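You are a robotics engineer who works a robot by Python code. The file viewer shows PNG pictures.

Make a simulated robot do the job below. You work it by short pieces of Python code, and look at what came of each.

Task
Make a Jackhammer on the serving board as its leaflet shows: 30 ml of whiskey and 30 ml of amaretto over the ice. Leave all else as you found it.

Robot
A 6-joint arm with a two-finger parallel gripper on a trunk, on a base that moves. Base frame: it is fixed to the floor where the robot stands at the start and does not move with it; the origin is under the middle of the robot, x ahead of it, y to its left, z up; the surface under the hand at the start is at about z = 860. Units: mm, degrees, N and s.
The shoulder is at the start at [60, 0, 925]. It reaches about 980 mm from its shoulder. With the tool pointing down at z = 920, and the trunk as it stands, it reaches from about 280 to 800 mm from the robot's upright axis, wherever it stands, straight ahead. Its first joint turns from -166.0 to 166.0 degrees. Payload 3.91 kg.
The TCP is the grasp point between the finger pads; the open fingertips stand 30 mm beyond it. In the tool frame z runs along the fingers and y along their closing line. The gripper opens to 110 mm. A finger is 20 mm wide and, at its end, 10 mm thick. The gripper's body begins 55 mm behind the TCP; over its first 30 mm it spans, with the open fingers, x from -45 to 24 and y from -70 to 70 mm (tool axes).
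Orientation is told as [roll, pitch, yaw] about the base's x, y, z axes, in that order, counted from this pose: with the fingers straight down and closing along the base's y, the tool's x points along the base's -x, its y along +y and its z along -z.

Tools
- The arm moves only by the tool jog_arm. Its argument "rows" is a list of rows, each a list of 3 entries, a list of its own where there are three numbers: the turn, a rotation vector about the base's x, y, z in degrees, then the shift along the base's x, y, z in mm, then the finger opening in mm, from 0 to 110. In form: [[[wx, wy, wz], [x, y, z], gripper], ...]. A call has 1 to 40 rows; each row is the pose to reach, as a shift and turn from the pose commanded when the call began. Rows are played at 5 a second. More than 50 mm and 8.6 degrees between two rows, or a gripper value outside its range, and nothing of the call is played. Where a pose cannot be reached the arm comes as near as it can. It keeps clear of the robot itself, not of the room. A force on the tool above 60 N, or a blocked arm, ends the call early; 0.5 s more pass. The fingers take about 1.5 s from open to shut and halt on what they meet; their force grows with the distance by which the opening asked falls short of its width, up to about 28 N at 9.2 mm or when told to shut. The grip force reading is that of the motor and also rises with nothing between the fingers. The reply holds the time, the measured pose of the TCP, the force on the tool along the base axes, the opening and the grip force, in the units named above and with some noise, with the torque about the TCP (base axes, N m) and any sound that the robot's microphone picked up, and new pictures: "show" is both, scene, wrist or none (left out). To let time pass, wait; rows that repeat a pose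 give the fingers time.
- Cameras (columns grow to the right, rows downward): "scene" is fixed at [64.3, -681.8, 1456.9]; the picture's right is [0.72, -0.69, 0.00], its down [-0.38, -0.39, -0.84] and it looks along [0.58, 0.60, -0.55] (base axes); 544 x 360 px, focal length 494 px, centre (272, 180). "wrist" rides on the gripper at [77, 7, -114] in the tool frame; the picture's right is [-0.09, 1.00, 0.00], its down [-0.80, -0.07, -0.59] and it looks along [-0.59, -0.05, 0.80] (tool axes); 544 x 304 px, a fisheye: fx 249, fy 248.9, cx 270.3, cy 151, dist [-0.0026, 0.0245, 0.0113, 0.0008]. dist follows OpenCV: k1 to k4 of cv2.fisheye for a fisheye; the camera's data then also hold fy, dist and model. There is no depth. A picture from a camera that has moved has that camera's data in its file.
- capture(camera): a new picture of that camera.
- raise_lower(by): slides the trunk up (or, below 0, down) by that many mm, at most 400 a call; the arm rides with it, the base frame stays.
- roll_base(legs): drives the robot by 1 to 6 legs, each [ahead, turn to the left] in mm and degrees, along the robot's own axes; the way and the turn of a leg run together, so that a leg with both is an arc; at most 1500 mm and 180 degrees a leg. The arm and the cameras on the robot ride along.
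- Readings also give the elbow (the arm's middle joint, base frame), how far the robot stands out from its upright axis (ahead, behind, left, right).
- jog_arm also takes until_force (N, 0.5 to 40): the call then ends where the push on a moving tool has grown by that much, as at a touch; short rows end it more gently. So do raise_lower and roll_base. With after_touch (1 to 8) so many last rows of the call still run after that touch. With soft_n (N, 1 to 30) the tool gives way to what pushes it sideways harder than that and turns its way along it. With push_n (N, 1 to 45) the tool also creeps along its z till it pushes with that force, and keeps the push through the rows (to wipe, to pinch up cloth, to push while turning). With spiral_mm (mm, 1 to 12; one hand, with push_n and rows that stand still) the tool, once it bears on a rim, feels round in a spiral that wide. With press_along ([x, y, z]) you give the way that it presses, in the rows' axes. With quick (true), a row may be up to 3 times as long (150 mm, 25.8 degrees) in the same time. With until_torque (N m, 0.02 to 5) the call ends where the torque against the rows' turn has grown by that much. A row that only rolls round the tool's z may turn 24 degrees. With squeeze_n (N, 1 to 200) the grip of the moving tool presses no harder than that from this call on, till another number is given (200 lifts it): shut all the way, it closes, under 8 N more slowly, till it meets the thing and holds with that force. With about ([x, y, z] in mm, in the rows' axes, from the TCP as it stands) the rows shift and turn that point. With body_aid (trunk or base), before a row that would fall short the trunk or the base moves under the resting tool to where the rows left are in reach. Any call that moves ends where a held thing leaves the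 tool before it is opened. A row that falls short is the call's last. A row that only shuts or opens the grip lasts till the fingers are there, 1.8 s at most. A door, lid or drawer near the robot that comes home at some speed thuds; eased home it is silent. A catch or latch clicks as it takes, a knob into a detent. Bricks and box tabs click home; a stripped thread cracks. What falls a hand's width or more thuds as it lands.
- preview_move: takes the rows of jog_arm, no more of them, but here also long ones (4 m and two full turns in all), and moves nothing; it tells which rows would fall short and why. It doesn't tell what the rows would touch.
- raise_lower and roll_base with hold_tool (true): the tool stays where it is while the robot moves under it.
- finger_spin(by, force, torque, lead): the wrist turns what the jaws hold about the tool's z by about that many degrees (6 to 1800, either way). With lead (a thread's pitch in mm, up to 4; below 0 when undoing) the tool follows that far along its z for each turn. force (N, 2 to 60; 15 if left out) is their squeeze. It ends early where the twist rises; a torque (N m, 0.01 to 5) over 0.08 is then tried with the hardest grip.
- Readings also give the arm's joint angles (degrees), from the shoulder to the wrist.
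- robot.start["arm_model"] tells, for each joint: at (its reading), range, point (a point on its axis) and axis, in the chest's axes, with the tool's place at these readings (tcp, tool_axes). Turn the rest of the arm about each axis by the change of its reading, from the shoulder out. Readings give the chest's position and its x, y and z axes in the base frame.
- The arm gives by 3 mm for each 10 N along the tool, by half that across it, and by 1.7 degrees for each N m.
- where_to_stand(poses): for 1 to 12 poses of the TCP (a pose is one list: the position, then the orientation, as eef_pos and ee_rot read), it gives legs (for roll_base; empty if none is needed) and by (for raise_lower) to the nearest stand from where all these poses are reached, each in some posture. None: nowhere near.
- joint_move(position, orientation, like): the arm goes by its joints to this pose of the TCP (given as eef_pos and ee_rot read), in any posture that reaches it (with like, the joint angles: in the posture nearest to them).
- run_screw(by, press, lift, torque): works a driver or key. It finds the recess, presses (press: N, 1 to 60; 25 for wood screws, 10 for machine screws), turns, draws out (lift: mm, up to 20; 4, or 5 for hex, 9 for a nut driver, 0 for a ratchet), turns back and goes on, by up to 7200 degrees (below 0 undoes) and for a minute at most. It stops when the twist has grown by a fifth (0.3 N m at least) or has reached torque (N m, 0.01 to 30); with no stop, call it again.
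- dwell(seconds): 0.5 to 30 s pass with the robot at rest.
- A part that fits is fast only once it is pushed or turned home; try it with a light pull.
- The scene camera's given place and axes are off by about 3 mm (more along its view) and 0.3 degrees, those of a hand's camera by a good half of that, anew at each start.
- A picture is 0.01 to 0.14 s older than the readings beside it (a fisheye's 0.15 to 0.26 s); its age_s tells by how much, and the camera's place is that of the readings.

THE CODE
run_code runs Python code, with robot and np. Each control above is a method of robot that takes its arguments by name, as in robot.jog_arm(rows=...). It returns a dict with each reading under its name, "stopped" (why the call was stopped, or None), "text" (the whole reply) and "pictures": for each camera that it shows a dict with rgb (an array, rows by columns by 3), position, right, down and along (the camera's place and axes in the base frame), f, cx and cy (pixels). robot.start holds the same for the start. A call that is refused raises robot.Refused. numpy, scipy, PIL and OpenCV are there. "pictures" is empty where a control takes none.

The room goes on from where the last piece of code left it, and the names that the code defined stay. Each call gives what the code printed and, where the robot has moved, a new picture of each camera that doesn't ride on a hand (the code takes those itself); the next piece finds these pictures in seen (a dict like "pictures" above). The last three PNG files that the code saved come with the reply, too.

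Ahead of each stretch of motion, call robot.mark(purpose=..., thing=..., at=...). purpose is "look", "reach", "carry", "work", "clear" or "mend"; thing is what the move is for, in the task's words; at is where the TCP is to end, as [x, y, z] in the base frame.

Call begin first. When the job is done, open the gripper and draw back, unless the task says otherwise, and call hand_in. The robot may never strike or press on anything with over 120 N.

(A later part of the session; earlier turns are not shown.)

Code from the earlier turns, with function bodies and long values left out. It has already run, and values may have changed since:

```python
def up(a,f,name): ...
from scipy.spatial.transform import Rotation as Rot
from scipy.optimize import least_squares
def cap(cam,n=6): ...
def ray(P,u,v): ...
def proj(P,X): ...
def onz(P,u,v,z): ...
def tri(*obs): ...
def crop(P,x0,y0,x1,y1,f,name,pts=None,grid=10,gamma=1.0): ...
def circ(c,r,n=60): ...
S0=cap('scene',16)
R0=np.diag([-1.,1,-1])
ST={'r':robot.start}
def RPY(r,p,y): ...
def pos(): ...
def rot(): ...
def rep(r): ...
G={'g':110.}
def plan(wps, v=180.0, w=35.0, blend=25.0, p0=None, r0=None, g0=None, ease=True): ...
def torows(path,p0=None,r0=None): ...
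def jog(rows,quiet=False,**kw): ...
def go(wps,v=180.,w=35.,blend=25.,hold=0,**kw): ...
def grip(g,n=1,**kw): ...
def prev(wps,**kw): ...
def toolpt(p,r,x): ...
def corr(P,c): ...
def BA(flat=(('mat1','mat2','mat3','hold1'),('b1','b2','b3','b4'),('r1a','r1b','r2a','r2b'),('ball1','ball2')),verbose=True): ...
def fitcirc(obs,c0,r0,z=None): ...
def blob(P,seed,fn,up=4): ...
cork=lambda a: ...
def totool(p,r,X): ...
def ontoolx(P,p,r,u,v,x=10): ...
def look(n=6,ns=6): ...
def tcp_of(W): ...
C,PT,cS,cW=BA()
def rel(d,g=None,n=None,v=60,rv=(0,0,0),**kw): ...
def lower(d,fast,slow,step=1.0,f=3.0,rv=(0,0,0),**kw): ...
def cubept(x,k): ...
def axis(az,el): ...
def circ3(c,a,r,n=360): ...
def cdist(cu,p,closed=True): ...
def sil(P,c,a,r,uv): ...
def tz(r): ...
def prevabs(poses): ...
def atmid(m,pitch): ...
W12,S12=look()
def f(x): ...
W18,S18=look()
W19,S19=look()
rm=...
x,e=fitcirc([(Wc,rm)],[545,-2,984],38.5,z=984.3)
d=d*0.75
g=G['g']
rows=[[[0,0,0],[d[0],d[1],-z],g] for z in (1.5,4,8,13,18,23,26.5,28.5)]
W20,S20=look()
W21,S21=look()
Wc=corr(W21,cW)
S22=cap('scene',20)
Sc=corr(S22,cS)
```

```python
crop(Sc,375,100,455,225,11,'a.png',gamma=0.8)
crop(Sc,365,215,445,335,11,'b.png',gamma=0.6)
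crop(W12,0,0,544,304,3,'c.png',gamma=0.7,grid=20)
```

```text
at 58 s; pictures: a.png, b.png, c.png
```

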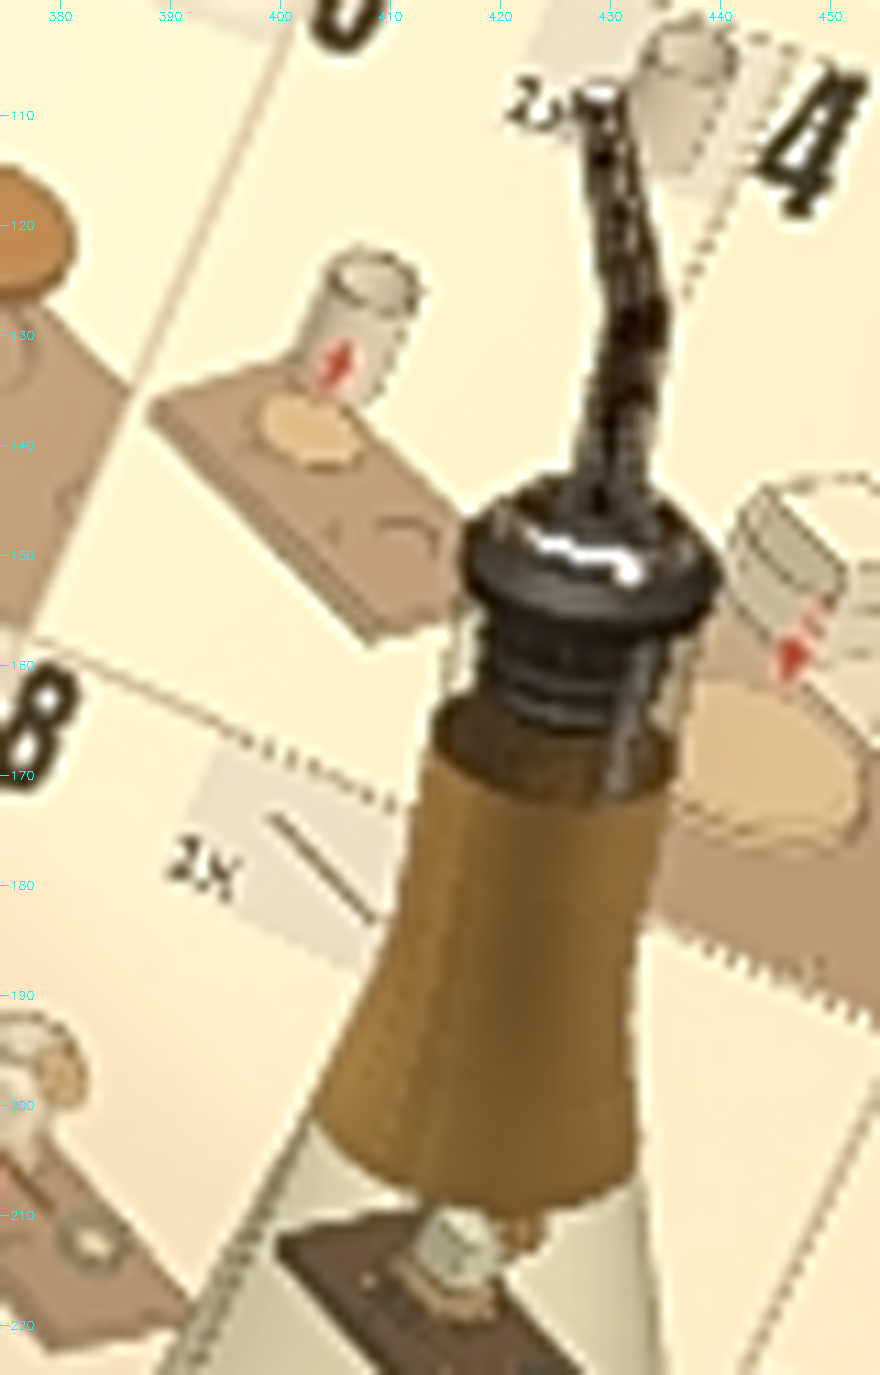

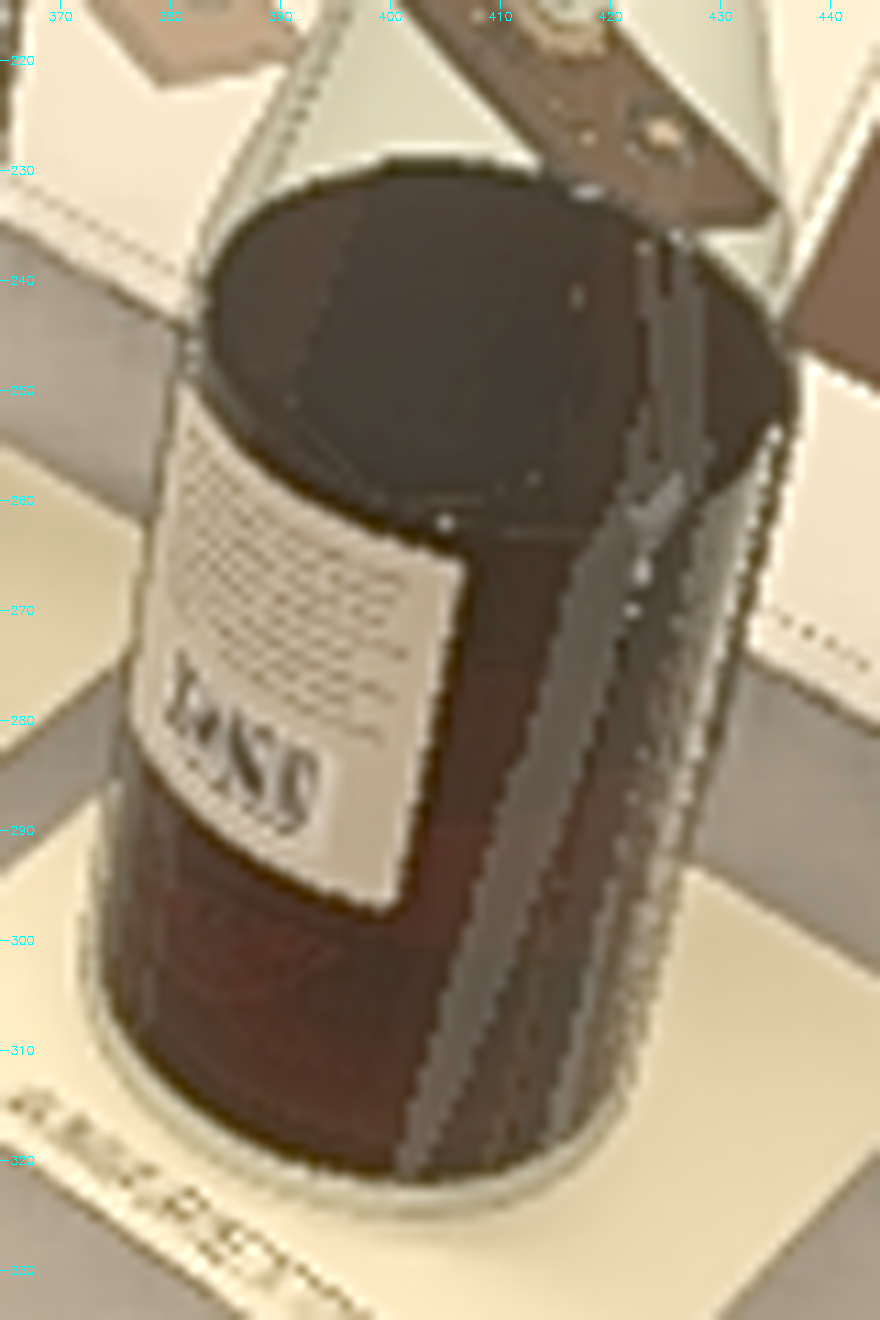

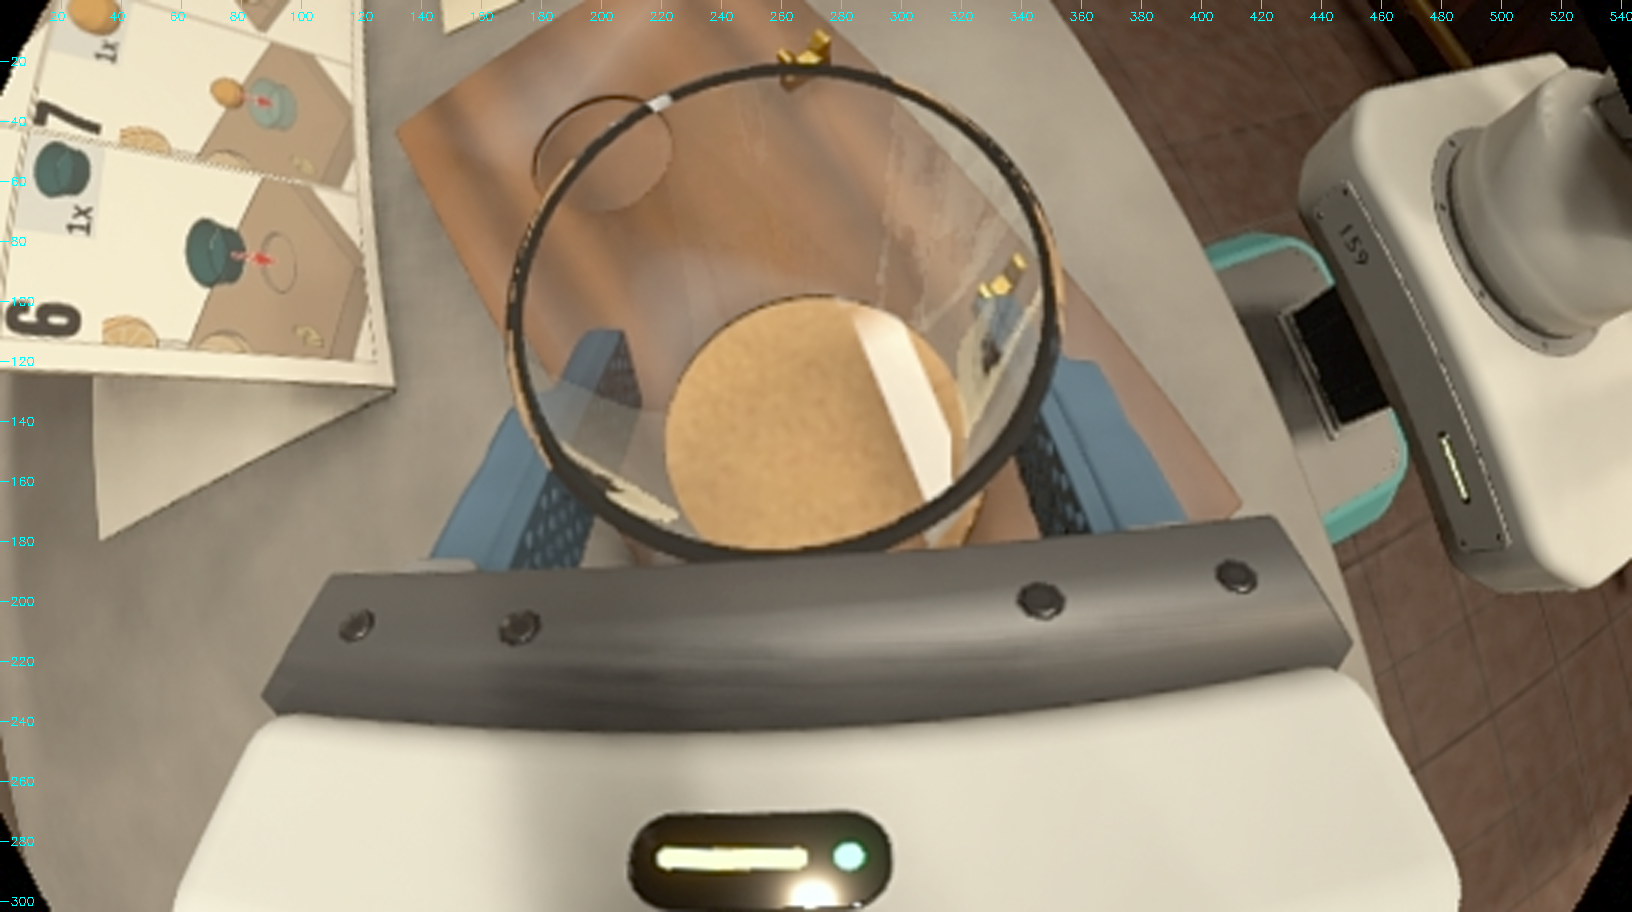

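```python
W18c=corr(W18,cW); up_=np.array([0,0,1.])
def fitbottle(sils,bases,c0):
    def f(x):
        c=np.array([x[0],x[1],900.]); res=[sil(P,c,up_,x[2],p) for P,p in sils]
        for P,p in bases: res.append(cdist(proj(P,circ([x[0],x[1],x[3]],x[2]-0.5,720)),p))
        res.append((x[3]-861)/1.5)
        return np.array(res)
    s=least_squares(f,list(c0)+[37,861]); return s.x,np.sqrt(np.mean(s.fun**2))
wS=[(320.3,190),(318.6,215),(316.8,240),(315.4,262),(369.8,192),(366.5,220),(363,245),(360.3,265)]
wB=[(316,268),(322,275),(330,279.2),(340,281),(349,279),(356,274.3)]
w18=[(40,44),(52,39.3),(30,47.7),(70,85.5),(50,98),(30,113.3),(15,124)]
w18b=[(60,37),(68,39.5),(76,47),(80.5,57),(81.5,67),(79.5,77)]
BW,e=fitbottle([(Sc,p) for p in wS]+[(W18c,p) for p in w18],[(Sc,p) for p in wB]+[(W18c,p) for p in w18b],[575,-310]);print('whiskey',BW,e)
aS=[(380.7,250),(377,268),(373,291),(437.3,252),(433,272),(427,295),(423.5,309)]
aB=[(372,303),(376,313.5),(386,321.5),(400,325.5),(412,323.5),(420,317)]
a18b=[(7,35.3),(15,38.5),(23,47)]
BA_,e=fitbottle([(Sc,p) for p in aS],[(Sc,p) for p in aB]+[(W18c,p) for p in a18b],[575,-430]);print('amaretto',BA_,e)
def onaxis(P,c,uv):
    s=least_squares(lambda z:proj(P,[c[0],c[1],z[0]])-uv,[1000.]); return s.x[0],s.fun
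for nm,c,pts in (('w',BW,[(351.7,121),(352.5,113),(353.3,99),(349.5,82.3),(343.7,203)]),('a',BA_,[(428,151),(429.5,143),(432.7,128),(429,108.3),(410,246)])):
    for uv in pts: print(nm,uv,onaxis(Sc,c,uv))
wl=[(321.3,200),(324,195),(331,191),(342,189.3),(352,191),(360,195.3),(366,203),(364,209),(350,215.8),(341,215.5),(330,212.3)]
al=[(383.3,243),(386,235.5),(394,230.7),(404,228.8),(414,230.3),(424,234.7),(433,242.5),(436.3,250),(414,263),(427,260.5)]
for nm,c,l in (('w',BW,wl),('a',BA_,al)):
    s=least_squares(lambda x:[cdist(proj(Sc,circ([c[0],c[1],x[0]],x[1],720)),p) for p in l],[990.,35]); print(nm,'level',s.x,np.sqrt(np.mean(s.fun**2)))
for uv,c,nm in (((349.5,82.3),BW,'w'),((429,108.3),BA_,'a')):
    d=ray(Sc,*uv);o=Sc['position']
    print(nm,'tip if +y',o+d*(c[0]-o[0])/d[0],'if -x',o+d*(c[1]-o[1])/d[1])
print('leaflet',onz(Sc,285,188,860),onz(Sc,472,296,860),onz(Sc,521,243,860))
d=ray(Sc,339.7,51.3);o=Sc['position'];y=onz(Sc,285,188,860)[1];print(o+d*(y-o[1])/d[1])
print('table edge',onz(Sc,27,135,860),onz(Sc,160,263,860),onz(Sc,283,359,860))
```

```text
whiskey [ 583.9 -316.3   37.8  863.5] 0.4903072986231728
amaretto [ 581.2 -439.8   38.9  863. ] 0.5845865725642185
w (351.7, 121) (np.float64(1140.9545274727707), array([0.1, 0. ]))
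w (352.5, 113) (np.float64(1153.4097763818463), array([0.1, 0. ]))
w (353.3, 99) (np.float64(1174.5369235571263), array([0.7, 0.1]))
w (349.5, 82.3) (np.float64(1198.1447845529374), array([6.2, 0.6]))
w (343.7, 203) (np.float64(997.4203155023022), array([-0.1, -0. ]))
a (428, 151) (np.float64(1144.9450829193813), array([0.4, 0.1]))
a (429.5, 143) (np.float64(1156.4022021937067), array([0.5, 0.1]))
a (432.7, 128) (np.float64(1177.370142726201), array([0.4, 0.1]))
a (429, 108.3) (np.float64(1201.71808914443), array([7.8, 1.6]))
a (410, 246) (np.float64(988.2643738060785), array([-0.9, -0.2]))
w level [998.9  35. ] 0.22183967056520293
a level [989.3  36.5] 0.27951753182633543
w tip if +y [ 583.9 -305.9 1196. ] if -x [ 570.  -316.3 1203. ]
a tip if +y [ 581.2 -429.6 1200.3] if -x [ 561.  -439.8 1210.4]
leaflet [690.1 -83.4 860. ] [ 690.1 -510.1  860. ] [ 876.9 -509.   860. ]
[ 840.4  -83.4 1123. ]
table edge [386.2 535.2 860. ] [368.8 -95.7 860. ] [ 385.3 -383.1  860. ]
at 58 s; pictures: none, as the robot has not moved
```

```python
AM=robot.start['arm_model']; AT=np.array(AM['at']); AP=np.array(AM['point']); AX=np.array(AM['axis']); RG=np.array(AM['range']); JI=[0,1,3,4,5,6]
def fk(q,chest):
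    R=np.eye(3); t=np.zeros(3); pts=[]
    for i in JI:
        pts.append(R@AP[i]+t+chest)
        a=AX[i]/np.linalg.norm(AX[i]); Ri=Rot.from_rotvec(a*np.radians(q[i]-AT[i])).as_matrix()
        t=R@(AP[i]-Ri@AP[i])+t; R=R@Ri
    return R@np.array(AM['tcp'])+t+chest, Rot.from_matrix(R), np.array(pts)
def ik(p,r,q0,chest):
    def f(x):
        q=np.zeros(7);q[JI]=x; P,Rr,_=fk(q,chest); return np.concatenate([P-p,np.degrees((Rr*r.inv()).as_rotvec())*3])
    s=least_squares(f,np.array(q0)[JI]); q=np.zeros(7);q[JI]=s.x; return q,np.linalg.norm(s.fun)
CH=np.array(ST['r']['chest position']); q=np.array(ST['r']['joint angles']); P,Rr,pts=fk(q,CH); print(P,pos(),Rr.as_euler('xyz',degrees=True),pts)
BETA=17.; Rgr=RPY(0,-(90-BETA),0); ZC=9.; HG=117.
def tool_of(Rb,base): return base+Rb.apply(np.array([0,0,HG])-ZC*tz(Rgr)), Rb*Rgr
TIP=np.array([0,10.3,335.]); GC=np.array([544.5,-4.2])
def pourpose(psi,th,ztip,back=16,tip=None):
    tip=TIP if tip is None else tip
    Rb=RPY(0,0,psi)*RPY(-th,0,0); d=RPY(0,0,psi).apply([0,1,0])
    T=np.array([GC[0],GC[1],ztip])-back*d; base=T-Rb.apply(tip); return Rb,base
def segd(a,b,c,d):
    s=np.linspace(0,1,60)[:,None]; A=a+s*(b-a);B=c+s*(d-c); return np.linalg.norm(A[:,None]-B[None],axis=2).min()
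cam=Sc['position']; gl=np.array([544.5,-4,900])
for chz in (1062,925):
  for psi in (-20,-45,-55,-65,-75):
    ch=np.array([0,0,chz]); q=ik(*tool_of(RPY(0,0,0),np.array([584,-316,861.])),[30,20,0,110,-30,-40,20],ch)[0]
    if psi==-20: print('grasp',q)
    for s in np.linspace(0,1,12):
        Rb,base=pourpose(psi,80,1000); b0=np.array([500,-300,900.]); 
        Rm=RPY(0,0,psi*s)*RPY(-80*s,0,0); g0=b0+[0,0,HG]; g1=base+Rb.apply([0,0,HG]); g=g0+(g1-g0)*s
        q,e=ik(*tool_of(Rm,g-Rm.apply([0,0,HG])),q,ch)
    for th in (80,105):
        Rb,base=pourpose(psi,th,996); p,r=tool_of(Rb,base); q,e=ik(p,r,q,ch); _,_,pts=fk(q,ch)
        print(chz,psi,th,q,round(e,1),'tcp',p,'wrist',pts[4],'base',base,'los body %.0f hand %.0f fore %.0f'%(segd(cam,gl,base,base+Rb.apply([0,0,190]))-38,segd(cam,gl,p,pts[4])-60,segd(cam,gl,pts[2],pts[4])-55))
```

```text
[544.2  -4.6 987.7] [544.   -3.7 986.9] [-0.1  0.  15.5] [[  60.    -0.7  902.3]
 [  60.    -0.7 1062.3]
 [ 247.9   -2.  1417.3]
 [ 360.3   -2.8 1364.2]
 [ 544.3   -4.1 1192.7]
 [ 544.3   -4.3 1122.7]]
grasp [ 44.7  36.    0.  120.2 -53.2 -57.2  19.7]
1062 -20 80 [ 22.1  38.9   0.  151.3  14.8 -96.9 -77.8] 0.0 tcp [ 457.8 -217.3  968.7] wrist [293.8 -94.8 979.1] base [ 425.6 -330.9  948. ] los body 7 hand 4 fore 94
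1062 -20 105 [  20.4   23.6    0.   153.4   16.   -91.4 -105.2] 0.0 tcp [ 460.7 -209.3 1061.7] wrist [ 296.3  -87.8 1046.2] base [ 429.3 -320.8 1092.7] los body 16 hand -46 fore 101
1062 -45 80 [ -5.2  39.8   0.  156.1  67.  -93.4 -65.8] 0.0 tcp [ 375.9 -160.7  968.7] wrist [279.   19.7 979.1] base [ 298.6 -250.1  948. ] los body -3 hand 24 fore 173
1062 -45 105 [  -6.4   22.8    0.   157.5   67.8  -94.5 -104.1] 0.0 tcp [ 381.9 -154.6 1061.7] wrist [ 284.2   24.9 1046.2] base [ 306.3 -242.4 1092.7] los body 3 hand -10 fore 181
1062 -55 80 [-16.1  39.2   0.  153.7  87.2 -87.6 -67.5] 0.0 tcp [ 351.3 -129.   968.7] wrist [287.2  65.4 979.1] base [ 259.7 -203.6  948. ] los body 20 hand 47 fore 196
1062 -55 105 [ -16.7   23.3    0.   154.7   87.9  -94.3 -106.3] 0.0 tcp [ 358.2 -124.1 1061.7] wrist [ 293.2   69.7 1046.2] base [ 268.5 -197.4 1092.7] los body 28 hand 27 fore 205
1062 -65 80 [-24.2  38.7   0.  149.1 105.4 -85.  -72.9] 0.0 tcp [332.5 -93.6 968.7] wrist [303.2 109.1 979.1] base [ 229.4 -151.1  948. ] los body 44 hand 73 fore 211
1062 -65 105 [ -24.2   24.5    0.   149.9  105.2  -95.8 -109.8] 0.0 tcp [ 340.2  -90.  1061.7] wrist [ 309.8  112.2 1046.2] base [ 239.1 -146.6 1092.7] los body 52 hand 63 fore 223
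1062 -75 80 [-29.3  38.8   0.  143.1 120.9 -86.1 -78.8] 0.0 tcp [320.2 -55.4 968.7] wrist [326.5 149.3 979.1] base [208.6 -94.2 948. ] los body 66 hand 99 fore 220
1062 -75 105 [ -28.9   26.3    0.   143.7  119.3  -99.3 -113.1] 0.0 tcp [ 328.5  -53.2 1061.7] wrist [ 333.6  151.2 1046.2] base [ 219.1  -91.4 1092.7] los body 75 hand 96 fore 235
grasp [ 44.7  19.9   0.  117.7 -65.6 -47.6  40. ]
925 -20 80 [ 22.1   8.2   0.  152.5  15.8 -68.4 -85.6] 0.0 tcp [ 457.8 -217.3  968.7] wrist [293.8 -94.8 979.1] base [ 425.6 -330.9  948. ] los body 7 hand 4 fore 109
925 -20 105 [  20.4   -4.2    0.   149.1   18.4  -60.7 -114.9] 0.0 tcp [ 460.7 -209.3 1061.7] wrist [ 296.3  -87.8 1046.2] base [ 429.3 -320.8 1092.7] los body 16 hand -46 fore 101
925 -45 80 [ -5.2   4.9   0.  157.5  68.7 -80.4 -96.8] 0.0 tcp [ 375.9 -160.7  968.7] wrist [279.   19.7 979.1] base [ 298.6 -250.1  948. ] los body -3 hand 24 fore 177
925 -45 105 [  -6.4   -8.1    0.   152.8   69.2  -81.1 -137.1] 0.0 tcp [ 381.9 -154.6 1061.7] wrist [ 284.2   24.9 1046.2] base [ 306.3 -242.4 1092.7] los body 3 hand -10 fore 181
925 -55 80 [-16.1   6.6   0.  154.9  88.9 -86.6 -98.9] 0.0 tcp [ 351.3 -129.   968.7] wrist [287.2  65.4 979.1] base [ 259.7 -203.6  948. ] los body 20 hand 47 fore 196
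925 -55 105 [ -16.7   -5.5    0.   150.3   85.9  -92.5 -139.5] 0.0 tcp [ 358.2 -124.1 1061.7] wrist [ 293.2   69.7 1046.2] base [ 268.5 -197.4 1092.7] los body 28 hand 27 fore 205
925 -65 80 [-24.2   9.5   0.  150.3 106.  -92.7 -99.8] 0.0 tcp [332.5 -93.6 968.7] wrist [303.2 109.1 979.1] base [ 229.4 -151.1  948. ] los body 44 hand 73 fore 211
925 -65 105 [ -24.2   -1.3    0.   145.9  100.3 -102.6 -139.2] 0.0 tcp [ 340.2  -90.  1061.7] wrist [ 309.9  112.2 1046.2] base [ 239.1 -146.6 1092.7] los body 52 hand 63 fore 223
925 -75 80 [-29.3  13.2   0.  144.1 120.  -98.7 -99.9] 0.0 tcp [320.2 -55.4 968.7] wrist [326.5 149.3 979.1] base [208.6 -94.2 948. ] los body 66 hand 99 fore 220
925 -75 105 [ -28.9    3.6    0.   140.   112.8 -111.1 -137.6] 0.0 tcp [ 328.5  -53.2 1061.7] wrist [ 333.6  151.2 1046.2] base [ 219.1  -91.4 1092.7] los body 75 hand 96 fore 235
at 58 s; pictures: none, as the robot has not moved
```

```python
ch=np.array([-110,0,1062.])
for c in ([584,-316,861.],[582,-440,861.]):
    p,r=tool_of(RPY(0,0,0),np.array(c)); q,e=ik(p,r,[30,20,0,110,-30,-40,20],ch); print('grasp',p,q,round(e,1))
    q2,e=ik(p-100*tz(r),r,q,ch); print('pre',p-100*tz(r),q2,round(e,1))
# way from the tool pointing down to the pre-grasp
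p,r=tool_of(RPY(0,0,0),np.array([584,-316,861.])); pre=p-105*tz(r)
q=np.array([0,20,0,100,0,55,-15.])
for pp,rr,g in plan([([455,-200,1040],RPY(0,-42,5)),(pre,r)],p0=[435,-4,1045],r0=RPY(0,0,15.7),v=170,w=35):
    q,e=ik(pp,rr,q,ch); print(pp,rr.as_euler('xyz',degrees=True),q,round(e,1))
for psi in (-55,-62,-70):
    q=np.array([-20,40,0,135,100,-80,-70.])
    for th in (60,80,95,110):
        Rb,base=pourpose(psi,th,max(996,905+335*np.cos(np.radians(th))+28)); p,r=tool_of(Rb,base); q,e=ik(p,r,q,ch); _,_,pts=fk(q,ch)
        print(psi,th,q,round(e,1),'tcp',p,'wrist',pts[4],'base',base,'los body %.0f hand %.0f'%(segd(cam,gl,base,base+Rb.apply([0,0,190]))-38,segd(cam,gl,p,pts[4])-60))
```

```text
grasp [ 575.4 -316.   980.6] [ 36.4  42.8   0.  104.1 -49.4 -48.3  25.7] 0.0
pre [ 479.8 -316.  1009.9] [ 43.4  33.1   0.  118.4 -54.4 -54.   24. ] 0.0
grasp [ 573.4 -440.   980.6] [ 45.8  50.8   0.   86.3 -67.2 -48.1  41. ] 0.0
pre [ 477.8 -440.  1009.9] [ 53.   41.4   0.  100.4 -70.4 -54.1  37.5] 0.0
[ 435.8  -11.5 1044.8] [-0.1 -1.6 15.3] [  1.5  17.5   0.  107.7   0.4  53.2 -17. ] 0.0
[ 438.1  -34.1 1044.2] [-0.5 -6.4 14.2] [  4.7  16.    0.  110.3   2.1  47.5 -20.2] 0.0
[ 441.2  -65.  1043.4] [ -0.9 -13.1  12.6] [  9.2  14.4   0.  113.5   6.2  39.8 -26.1] 0.0
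[ 444.4  -95.9 1042.7] [ -1.  -19.7  11. ] [ 13.9  13.4   0.  116.2  13.4  32.7 -34.9] 0.0
[ 447.5 -126.7 1041.9] [ -1.  -26.3   9.4] [ 18.7  13.2   0.  118.4  25.5  26.7 -48.6] 0.0
[ 450.7 -157.6 1041.1] [ -0.8 -32.9   7.7] [ 23.5  13.8   0.  120.   44.   22.9 -68.5] 0.0
[ 453.8 -188.5 1040.2] [ -0.3 -39.5   5.8] [ 28.2  15.1   0.  121.   66.6  22.5 -92.3] 0.0
[ 457.7 -215.8 1036.1] [ -0.2 -46.2   4.5] [  32.2   17.3    0.   121.9   88.3   25.4 -115.3] 0.0
[ 462.1 -241.  1029.9] [ -0.5 -53.    3.7] [  35.6   20.3    0.   122.3  104.6   31.  -133. ] 0.0
[ 466.4 -266.2 1023.6] [ -0.7 -59.7   2.7] [  38.7   23.9    0.   122.   114.8   38.3 -144.4] 0.0
[ 470.8 -291.4 1017.4] [ -0.6 -66.4   1.6] [  41.5   28.1    0.   120.9  121.2   46.3 -151.6] 0.0
[ 473.9 -309.9 1012.8] [ -0.2 -71.4   0.5] [  43.3   31.4    0.   119.6  124.4   52.2 -155.1] 0.0
[ 475.  -316.  1011.3] [  0. -73.  -0.] [  43.8   32.6    0.   119.1  125.3   54.2 -156.1] 0.0
-55 60 [-12.   31.3   0.  136.2  83.8 -80.  -73.7] 0.0 tcp [ 369.5 -116.3 1001.7] wrist [ 299.5   74.1 1031.7] base [ 289.5 -182.7  941.9] los body 22 hand 23
-55 80 [-11.   39.6   0.  137.   82.9 -86.7 -83.8] 0.0 tcp [ 351.3 -129.   968.7] wrist [287.2  65.4 979.1] base [ 259.7 -203.6  948. ] los body 20 hand 47
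-55 95 [ -11.1   32.6    0.   138.1   82.8  -90.3 -104. ] 0.0 tcp [ 351.4 -128.9 1025. ] wrist [ 287.9   66.  1019.8] base [ 258.8 -204.3 1035.5] los body 19 hand 29
-55 110 [ -11.8   26.7    0.   136.8   81.5  -93.5 -125.6] 0.0 tcp [ 363.6 -120.4 1079.3] wrist [ 297.2   72.5 1058.8] base [ 276.4 -191.9 1120.3] los body 35 hand 31
-62 60 [-16.   32.3   0.  133.1  94.9 -82.6 -75.8] 0.0 tcp [ 357.1  -94.1 1001.7] wrist [ 310.9  103.4 1031.7] base [ 269.7 -150.3  941.9] los body 40 hand 44
-62 80 [-15.5  40.1   0.  134.2  94.5 -87.5 -86. ] 0.0 tcp [ 337.5 -104.5  968.7] wrist [297.6  96.3 979.1] base [ 237.5 -167.4  948. ] los body 36 hand 65
-62 95 [ -15.5   33.4    0.   135.2   94.1  -92.3 -106.1] 0.0 tcp [ 337.7 -104.4 1025. ] wrist [ 298.4   96.7 1019.8] base [ 236.5 -168.  1035.5] los body 38 hand 53
-62 110 [ -15.9   27.9    0.   133.8   91.9  -96.7 -127.6] 0.0 tcp [ 350.8  -97.5 1079.3] wrist [ 308.4  102.1 1058.8] base [ 255.5 -157.8 1120.3] los body 50 hand 55
-70 60 [-19.6  33.9   0.  128.6 106.3 -86.3 -78. ] 0.0 tcp [ 346.4  -67.1 1001.7] wrist [ 328.1  134.8 1031.7] base [ 252.  -110.7  941.9] los body 59 hand 67
-70 80 [-19.6  41.1   0.  129.9 106.6 -89.6 -89. ] 0.0 tcp [325.5 -74.7 968.7] wrist [313.9 129.7 979.1] base [ 217.8 -123.1  948. ] los body 55 hand 86
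-70 95 [ -19.6   34.8    0.   130.9  105.7  -95.5 -108.5] 0.0 tcp [ 325.8  -74.7 1025. ] wrist [ 314.8  130.  1019.8] base [ 216.7 -123.5 1035.5] los body 58 hand 79
-70 110 [ -19.6   29.7    0.   129.3  102.6 -100.9 -129.7] 0.0 tcp [ 339.7  -69.6 1079.3] wrist [ 325.5  133.9 1058.8] base [ 237.  -116.1 1120.3] los body 67 hand 82
at 58 s; pictures: none, as the robot has not moved
```

```python
def handpts(p,r,gap=100):
    L=[]
    for sy in(-1,1):
        for x in(-10,10):
            for z in(30,10,-10,-30,-55): L+=[[x,sy*(gap/2+16),z],[x,sy*gap/2,z]]
        for x in(-45,24):
            for z in(-55,-85,-110): L.append([x,sy*58,z])
    for y in(-12,26): L+=[[89,y,-105],[107,y,-129],[65,y,-123]]
    for t in np.linspace(0,2*np.pi,8,endpoint=False):
        for z in(-130,-170,-205): L.append([50*np.cos(t),50*np.sin(t),z])
    return toolpt(p,r,np.array(L,float))
def bottle_r(h): return np.interp(h,[0,165,200,290,292,345],[39,39,18,16,14,14])
def clear(X,skip=()):
    out={}
    for nm,c in (('w',BW),('a',BA_)):
        if nm in skip: continue
        h=X[:,2]-861; dr=np.hypot(X[:,0]-c[0],X[:,1]-c[1])-bottle_r(h); out[nm]=np.min(np.where(h>345,np.hypot(np.maximum(dr,0),h-345),dr))
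    dr=np.hypot(X[:,0]-GC[0],X[:,1]-GC[1])-40; dz=X[:,2]-985; out['glass']=np.min(np.where(dz>0,np.hypot(np.maximum(dr,0),dz),dr))
    out['z']=X[:,2].min()
    m=(X[:,1]<-70)&(X[:,1]>-520); out['leaf']=np.min(((690-X[m,0])*263+(X[m,2]-860)*150)/303) if m.any() else 999
    return {k:int(round(v)) for k,v in out.items()}
p,r=tool_of(RPY(0,0,0),np.array([584,-316,861.])); pre=p-125*tz(r)
q0,_=ik(np.array([435,-4,1045.]),RPY(0,0,15.7),[0,20,0,100,0,55,-15.],ch); q1,_=ik(pre,r,[43,33,0,118,-54,-54,24.],ch); print(q0,q1,pre)
for s in np.linspace(0,1,11):
    P,Rr,_=fk(q0+(q1-q0)*s,ch); print(P,clear(handpts(P,Rr,48)))
```

```text
[  0.5  18.1   0.  106.8  -0.   55.1 -16.2] [ 45.6  30.7   0.  121.5 -56.3 -55.2  23.9] [ 455.9 -316.  1017.2]
[ 435.   -4. 1045.] {'w': 266, 'a': 380, 'glass': 63, 'z': 1015, 'leaf': 999}
[ 461.   -58.6 1028.8] {'w': 202, 'a': 317, 'glass': 40, 'z': 994, 'leaf': 252}
[ 481.3 -110.9 1017.7] {'w': 143, 'a': 258, 'glass': 46, 'z': 979, 'leaf': 231}
[ 496.2 -159.2 1010.6] {'w': 92, 'a': 206, 'glass': 83, 'z': 970, 'leaf': 209}
[ 505.7 -201.8 1006.7] {'w': 50, 'a': 161, 'glass': 113, 'z': 966, 'leaf': 196}
[ 510.1 -237.9 1005. ] {'w': 22, 'a': 125, 'glass': 141, 'z': 966, 'leaf': 189}
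[ 509.4 -266.9 1004.8] {'w': 11, 'a': 98, 'glass': 168, 'z': 968, 'leaf': 189}
[ 503.6 -288.7 1005.9] {'w': 14, 'a': 80, 'glass': 193, 'z': 972, 'leaf': 196}
[ 492.8 -303.7 1008.1] {'w': 25, 'a': 72, 'glass': 216, 'z': 975, 'leaf': 209}
[ 476.9 -312.5 1011.7] {'w': 40, 'a': 75, 'glass': 233, 'z': 962, 'leaf': 226}
[ 455.9 -316.  1017.2] {'w': 60, 'a': 87, 'glass': 239, 'z': 953, 'leaf': 250}
at 58 s; pictures: none, as the robot has not moved
```

```python
for st,en in (([435,-4,1045.],[400,-316,1034]),([400,-30,1050.],[415,-316,1030]),([400,-30,1050.],[400,-316,1034])):
    q0,_=ik(np.array(st),RPY(0,0,15.7),[0,20,0,100,0,55,-15.],ch); q1,_=ik(np.array(en,float),r,[43,33,0,118,-54,-54,24.],ch); print(q0,q1)
    L=[clear(handpts(*fk(q0+(q1-q0)*s,ch)[:2],48)) for s in np.linspace(0,1,21)]
    print({k:min(l[k] for l in L) for k in L[0]})
```

```text
[  0.5  18.1   0.  106.8  -0.   55.1 -16.2] [ 51.2  25.4   0.  127.9 -61.6 -58.   24.4]
{'w': 40, 'a': 91, 'glass': 45, 'z': 969, 'leaf': 215}
[  3.8  13.5   0.  112.6  -0.   53.9 -19.5] [ 49.6  26.7   0.  126.3 -60.  -57.2  24.3]
{'w': 52, 'a': 93, 'glass': 83, 'z': 965, 'leaf': 230}
[  3.8  13.5   0.  112.6  -0.   53.9 -19.5] [ 51.2  25.4   0.  127.9 -61.6 -58.   24.4]
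{'w': 61, 'a': 100, 'glass': 85, 'z': 969, 'leaf': 237}
at 58 s; pictures: none, as the robot has not moved
```

```python
p=pos()
go([([p[0],p[1],1035],None),([510,-30,1052],None)],v=100,blend=15)
robot.mark(purpose='reach',thing='whiskey bottle',at=[575,-316,981])
r=robot.roll_base(legs=[[-110,0]]); ST['r']=r; rep(r); print(r['chest position'],r['robot x, y, heading'])
CH=np.array(r['chest position'])
q0=np.array(r['joint angles']); q1,_=ik(np.array([400,-316,1034.]),Rgr,[43,33,0,118,-54,-54,24.],CH); print(q1)
L=[clear(handpts(*fk(q0+(q1-q0)*s,CH)[:2],48)) for s in np.linspace(0,1,21)]
cl={k:min(l[k] for l in L) for k in L[0]}; print(cl)
if r['stopped'] is None and cl['w']>45:
    r=robot.joint_move(position=[400,-316,1034],orientation=[0,-(90-BETA),0],like=q1.round(1).tolist()); ST['r']=r; rep(r)
    W23,S23=look(8,12); Wc=corr(W23,cW)
    crop(Wc,0,0,544,304,3,'a.png',grid=20,gamma=0.8,pts=[circ([BW[0],BW[1],z],BW[2],24) for z in(862,999)]+[circ([BA_[0],BA_[1],z],BA_[2],24) for z in(862,989)])
    crop(S23,165,120,255,220,10,'b.png',gamma=0.8)
```

```text
{'t': 59.2, 'eef_pos': [509.4, -29.0, 1052.9], 'ee_rot': [-0.2, 0.0, 15.6], 'contact_force': [-0.4, -0.6, -3.7], 'moment': [0.02, -0.01, -0.03], 'finger_gap': 47.4, 'finger_force': 0.0, 'joint angles': [3.6, 13.1, 0.0, 112.6, -0.1, 54.2, -19.1], 'stopped': None}
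   ["joints allow a turn about the tool's z of: [190.0, -150.0]"]
{'t': 63.5, 'eef_pos': [398.4, -28.9, 1052.3], 'ee_rot': [-0.2, 0.0, 15.7], 'contact_force': [-0.2, 0.1, -4.0], 'moment': [0.02, -0.01, 0.0], 'finger_gap': 47.3, 'finger_force': 0.0, 'joint angles': [3.6, 13.2, 0.0, 112.5, -0.1, 54.2, -19.1], 'stopped': None}
[-112.0, -0.4, 1062.7] [-109.7, 1.2, 0.1]
[ 51.   25.5   0.  127.8 -61.3 -57.9  24.3]
{'w': 61, 'a': 100, 'glass': 86, 'z': 969, 'leaf': 238}
{'t': 66.6, 'eef_pos': [400.7, -316.4, 1033.0], 'ee_rot': [0.0, -72.5, 0.0], 'contact_force': [0.6, 0.4, -3.3], 'moment': [-0.02, 0.21, 0.03], 'finger_gap': 46.8, 'finger_force': 0.0, 'joint angles': [50.9, 25.4, 0.0, 127.7, -61.5, -57.4, 24.6], 'stopped': None}
cam in tool [  77.1    7.  -115.4] cam [ 267.5 -309.4  994.2]
at 67 s; pictures: scene, a.png, b.png
```

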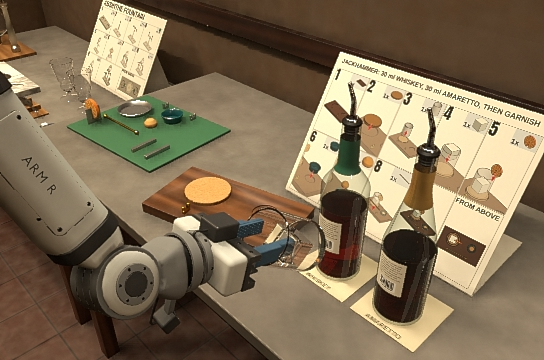

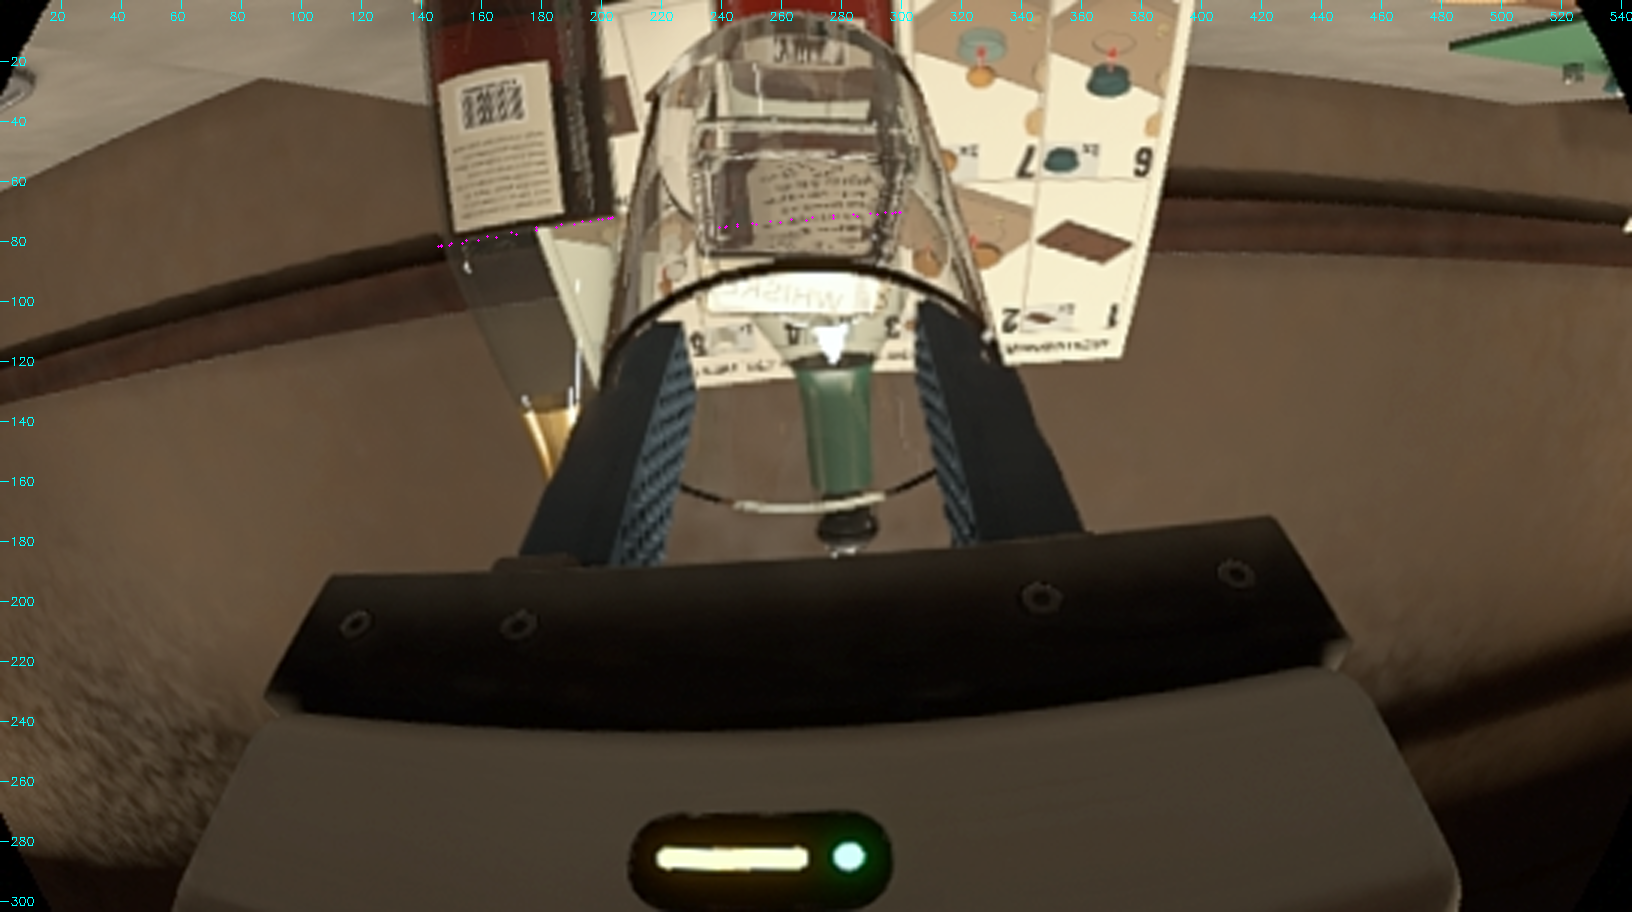

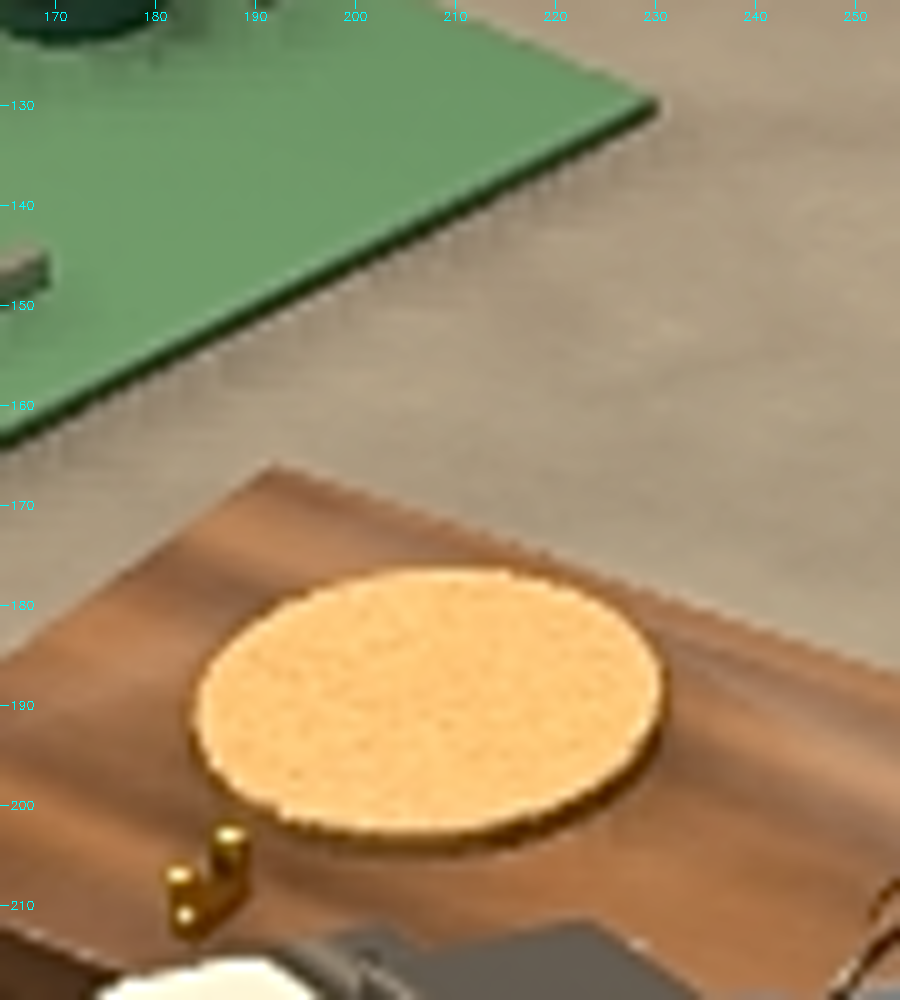

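```python
Sc=corr(S23,cS); Wc=corr(W23,cW)
crop(Sc,215,190,345,290,10,'a.png',gamma=0.7)
crop(Wc,180,0,350,190,7,'b.png',gamma=0.6)
```

```text
at 67 s; pictures: a.png, b.png
```

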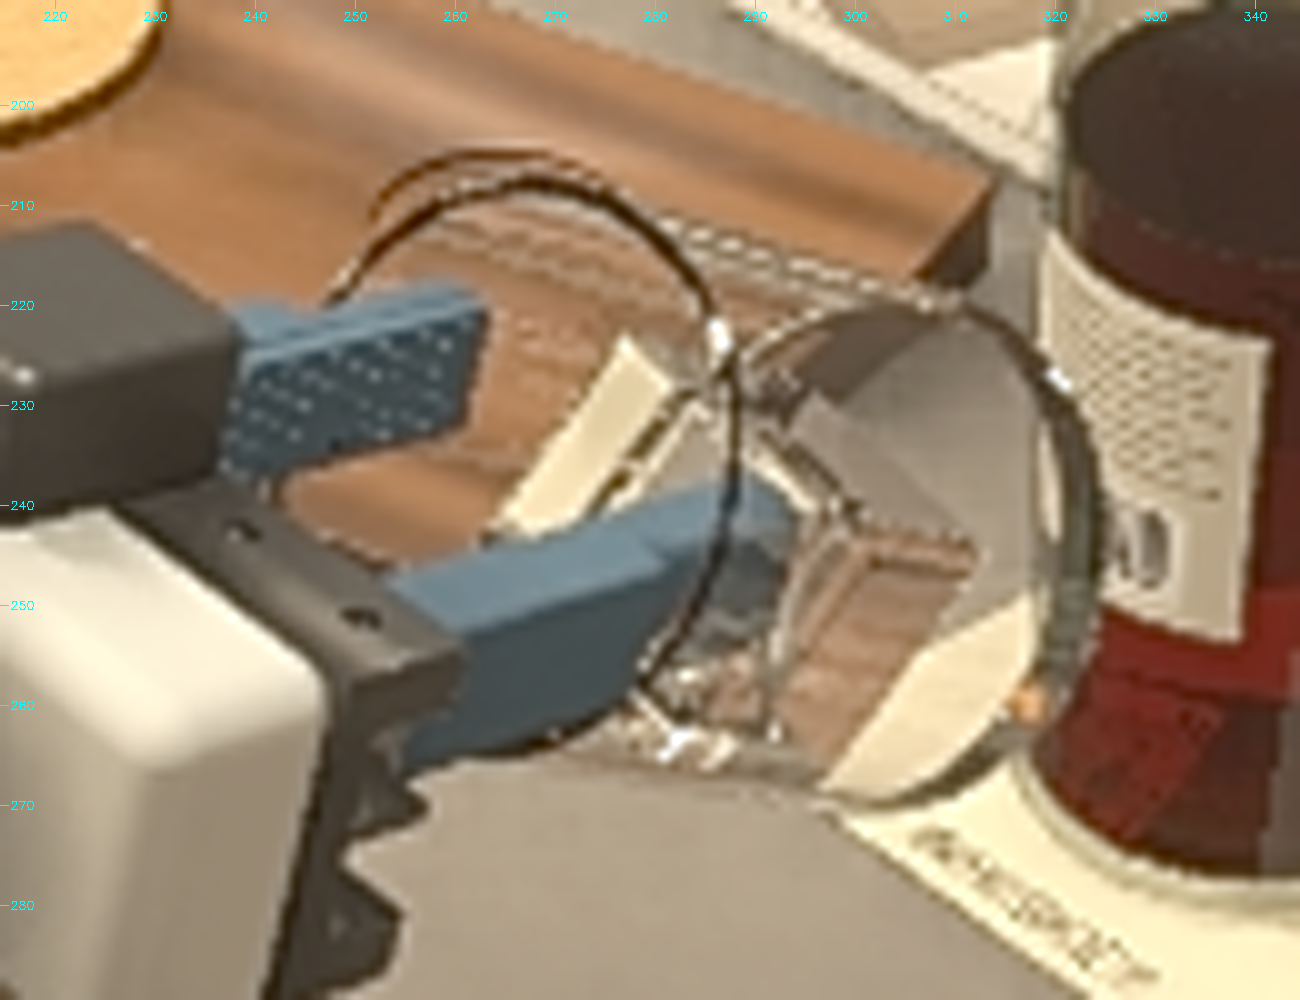

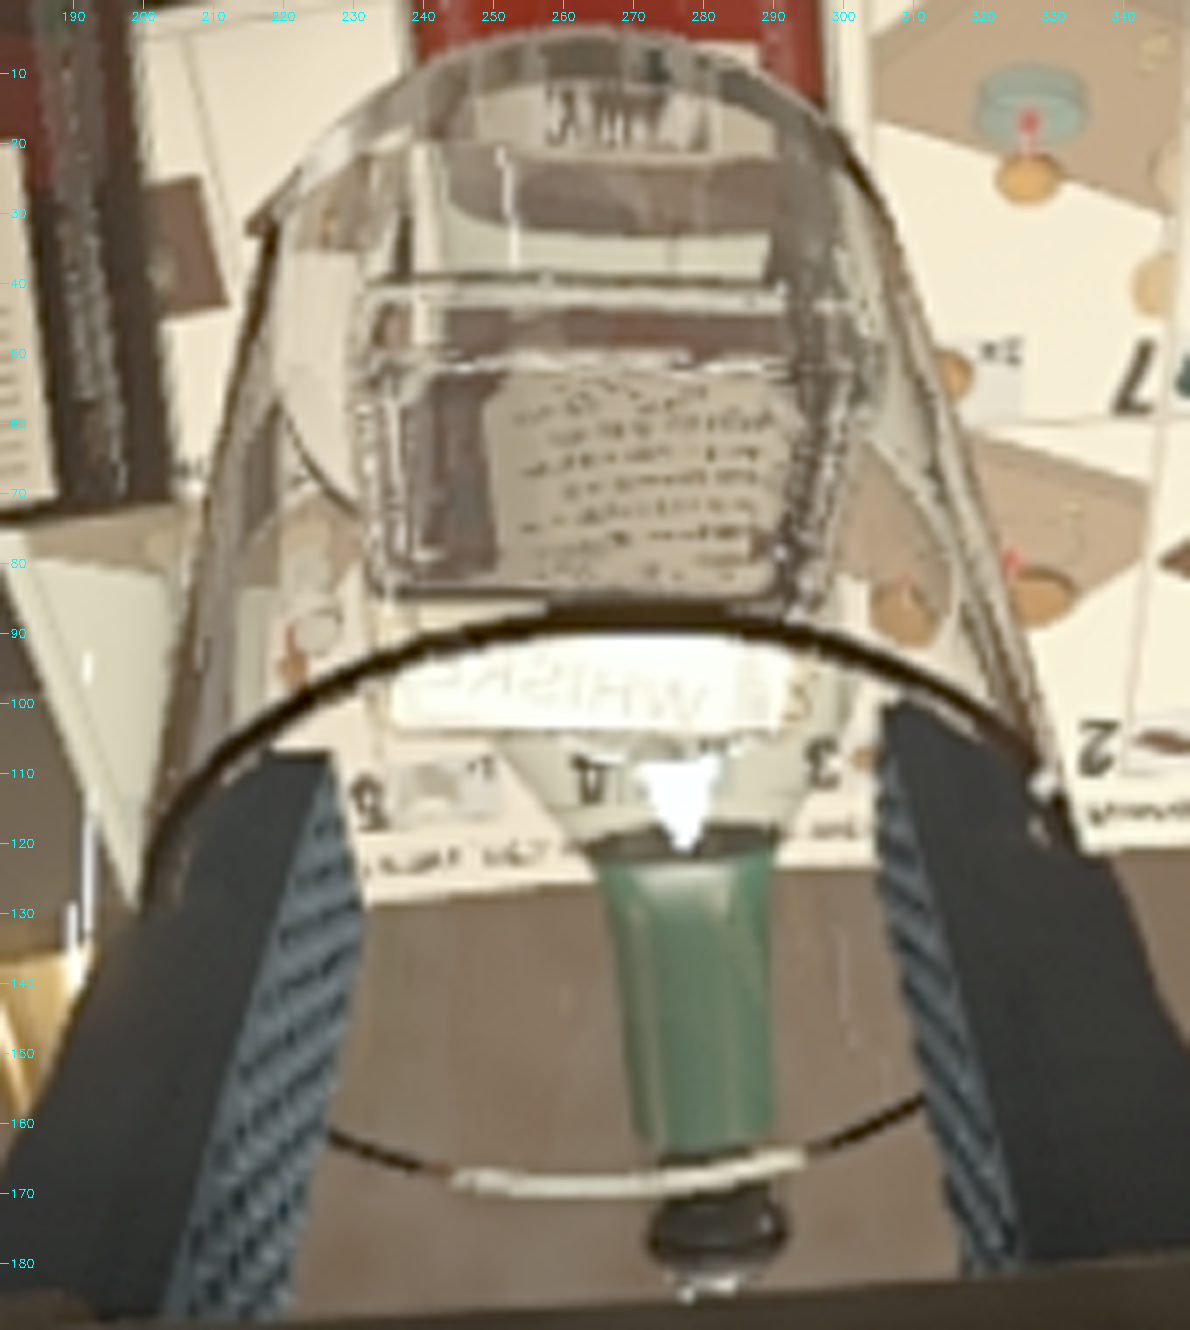

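```python
def fitglass(obs_rim,obs_sil,x0,obs_base=()):
    def f(x):
        a=Rot.from_rotvec([x[3],x[4],0]).apply(x0[1]); m=x[:3]; res=[]
        cu=circ3(m,a,38.1)
        for P,pts in obs_rim: pc=proj(P,cu); res+=[cdist(pc,p) for p in pts]
        for P,pts in obs_sil: res+=[sil(P,m,a,39.3,p) for p in pts]
        cu=circ3(m-a*97.5,a,39)
        for P,pts in obs_base: pc=proj(P,cu); res+=[cdist(pc,p) for p in pts]
        return np.array(res)
    s=least_squares(f,list(x0[0])+[0.001,0.001],x_scale=[1,1,1,.01,.01]); x=s.x
    return x[:3],Rot.from_rotvec([x[3],x[4],0]).apply(x0[1]),np.sqrt(np.mean(s.fun**2))
rW=[(200.5,128),(205,115),(215,104.5),(230,96),(247,90),(268,87.5),(290,89.7),(308,96),(320,104),(328.5,111.5),(228,162),(243,167),(265,169),(292,165),(311,157)]
rS=[(248,219),(254,212.5),(261,208.7),(268,207.7),(276,210),(283,216),(287,225),(288,234),(286.5,245),(283,252),(279,257.5),(270,263.3)]
m,a,e=fitglass([(Wc,rW),(Sc,rS)],[(Wc,[(214,50),(208.5,78),(203,104),(311,45),(319,70),(327,97)])],([408,-316,1030],axis(180,42)),[(Wc,[(228,17),(245,7),(266,3.5),(285,8),(299,18)]),(Sc,[(312,220),(321,227),(324.7,241),(322.5,255),(314,266),(302,270.3)])])
p=tcp_of(W23); r=W23['r']; print(m,a,e,'elev',np.degrees(np.arcsin(a[2])))
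print('in tool',totool(p,r,m),np.round(a@(r.as_matrix()@R0),3).tolist(),'base',m-98*a,'lowest',circ3(m-98*a,a,39.5)[:,2].min())
```

```text
[ 410.3 -316.1 1032.8] [-0.8  0.   0.6] 1.151417156727933 elev 37.84997753452862
in tool [-2.6 -0.7 11.2] [-0.348, 0.009, -0.938] base [ 487.7 -316.9  972.7] lowest 941.5083660379202
at 67 s; pictures: none, as the robot has not moved
```

```python
print('scene change near bottles',np.abs(S23['rgb'][70:200,335:470].astype(float)-S22['rgb'][70:200,335:470]).mean(), np.abs(S22['rgb'][70:200,335:470].astype(float)-S0['rgb'][70:200,335:470]).mean())
mT=totool(p,r,m); aT=a@(r.as_matrix()@R0)
def glass_at(P,Rr): 
    mm=toolpt(P,Rr,mT); aa=Rr.as_matrix()@R0@aT; return mm,aa,np.vstack([circ3(mm-h*aa,aa,39.5,24) for h in (0,33,66,98)])
qa=np.array([3.6,13.2,0,112.5,-0.1,54.2,-19.1]); qb=np.array(ST['r']['joint angles'])
for s in np.linspace(0,1,11):
    P,Rr,_=fk(qa+(qb-qa)*s,CH); X=np.vstack([circ3(P+h*tz(Rr),tz(Rr),39.5,24) for h in(3,50,101)]); c1=clear(X); c2=clear(glass_at(P,Rr)[2]); print(round(s,1),c1['w'],c1['z'],c2['w'],c2['z'])
R1=RPY(0,-62,0); P1=np.array([405,-316,985.]); mm,aa,X=glass_at(P1,R1); print(mm-98*aa,clear(X),clear(handpts(P1,R1,54)))
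```

```text
scene change near bottles 1.6389933523266857 1.3943399810066477
0.0 264 952 266 937
0.1 189 932 200 923
0.2 123 920 135 914
0.3 67 915 81 909
0.4 26 915 40 907
0.5 0 918 14 907
0.6 -10 923 2 910
0.7 -9 931 1 914
0.8 0 940 5 921
0.9 15 951 15 930
1.0 46 966 32 942
[ 481.2 -317.5  908.8] {'w': 34, 'a': 84, 'glass': 241, 'z': 883, 'leaf': 193} {'w': 111, 'a': 127, 'glass': 250, 'z': 951, 'leaf': 279}
at 67 s; pictures: none, as the robot has not moved
```

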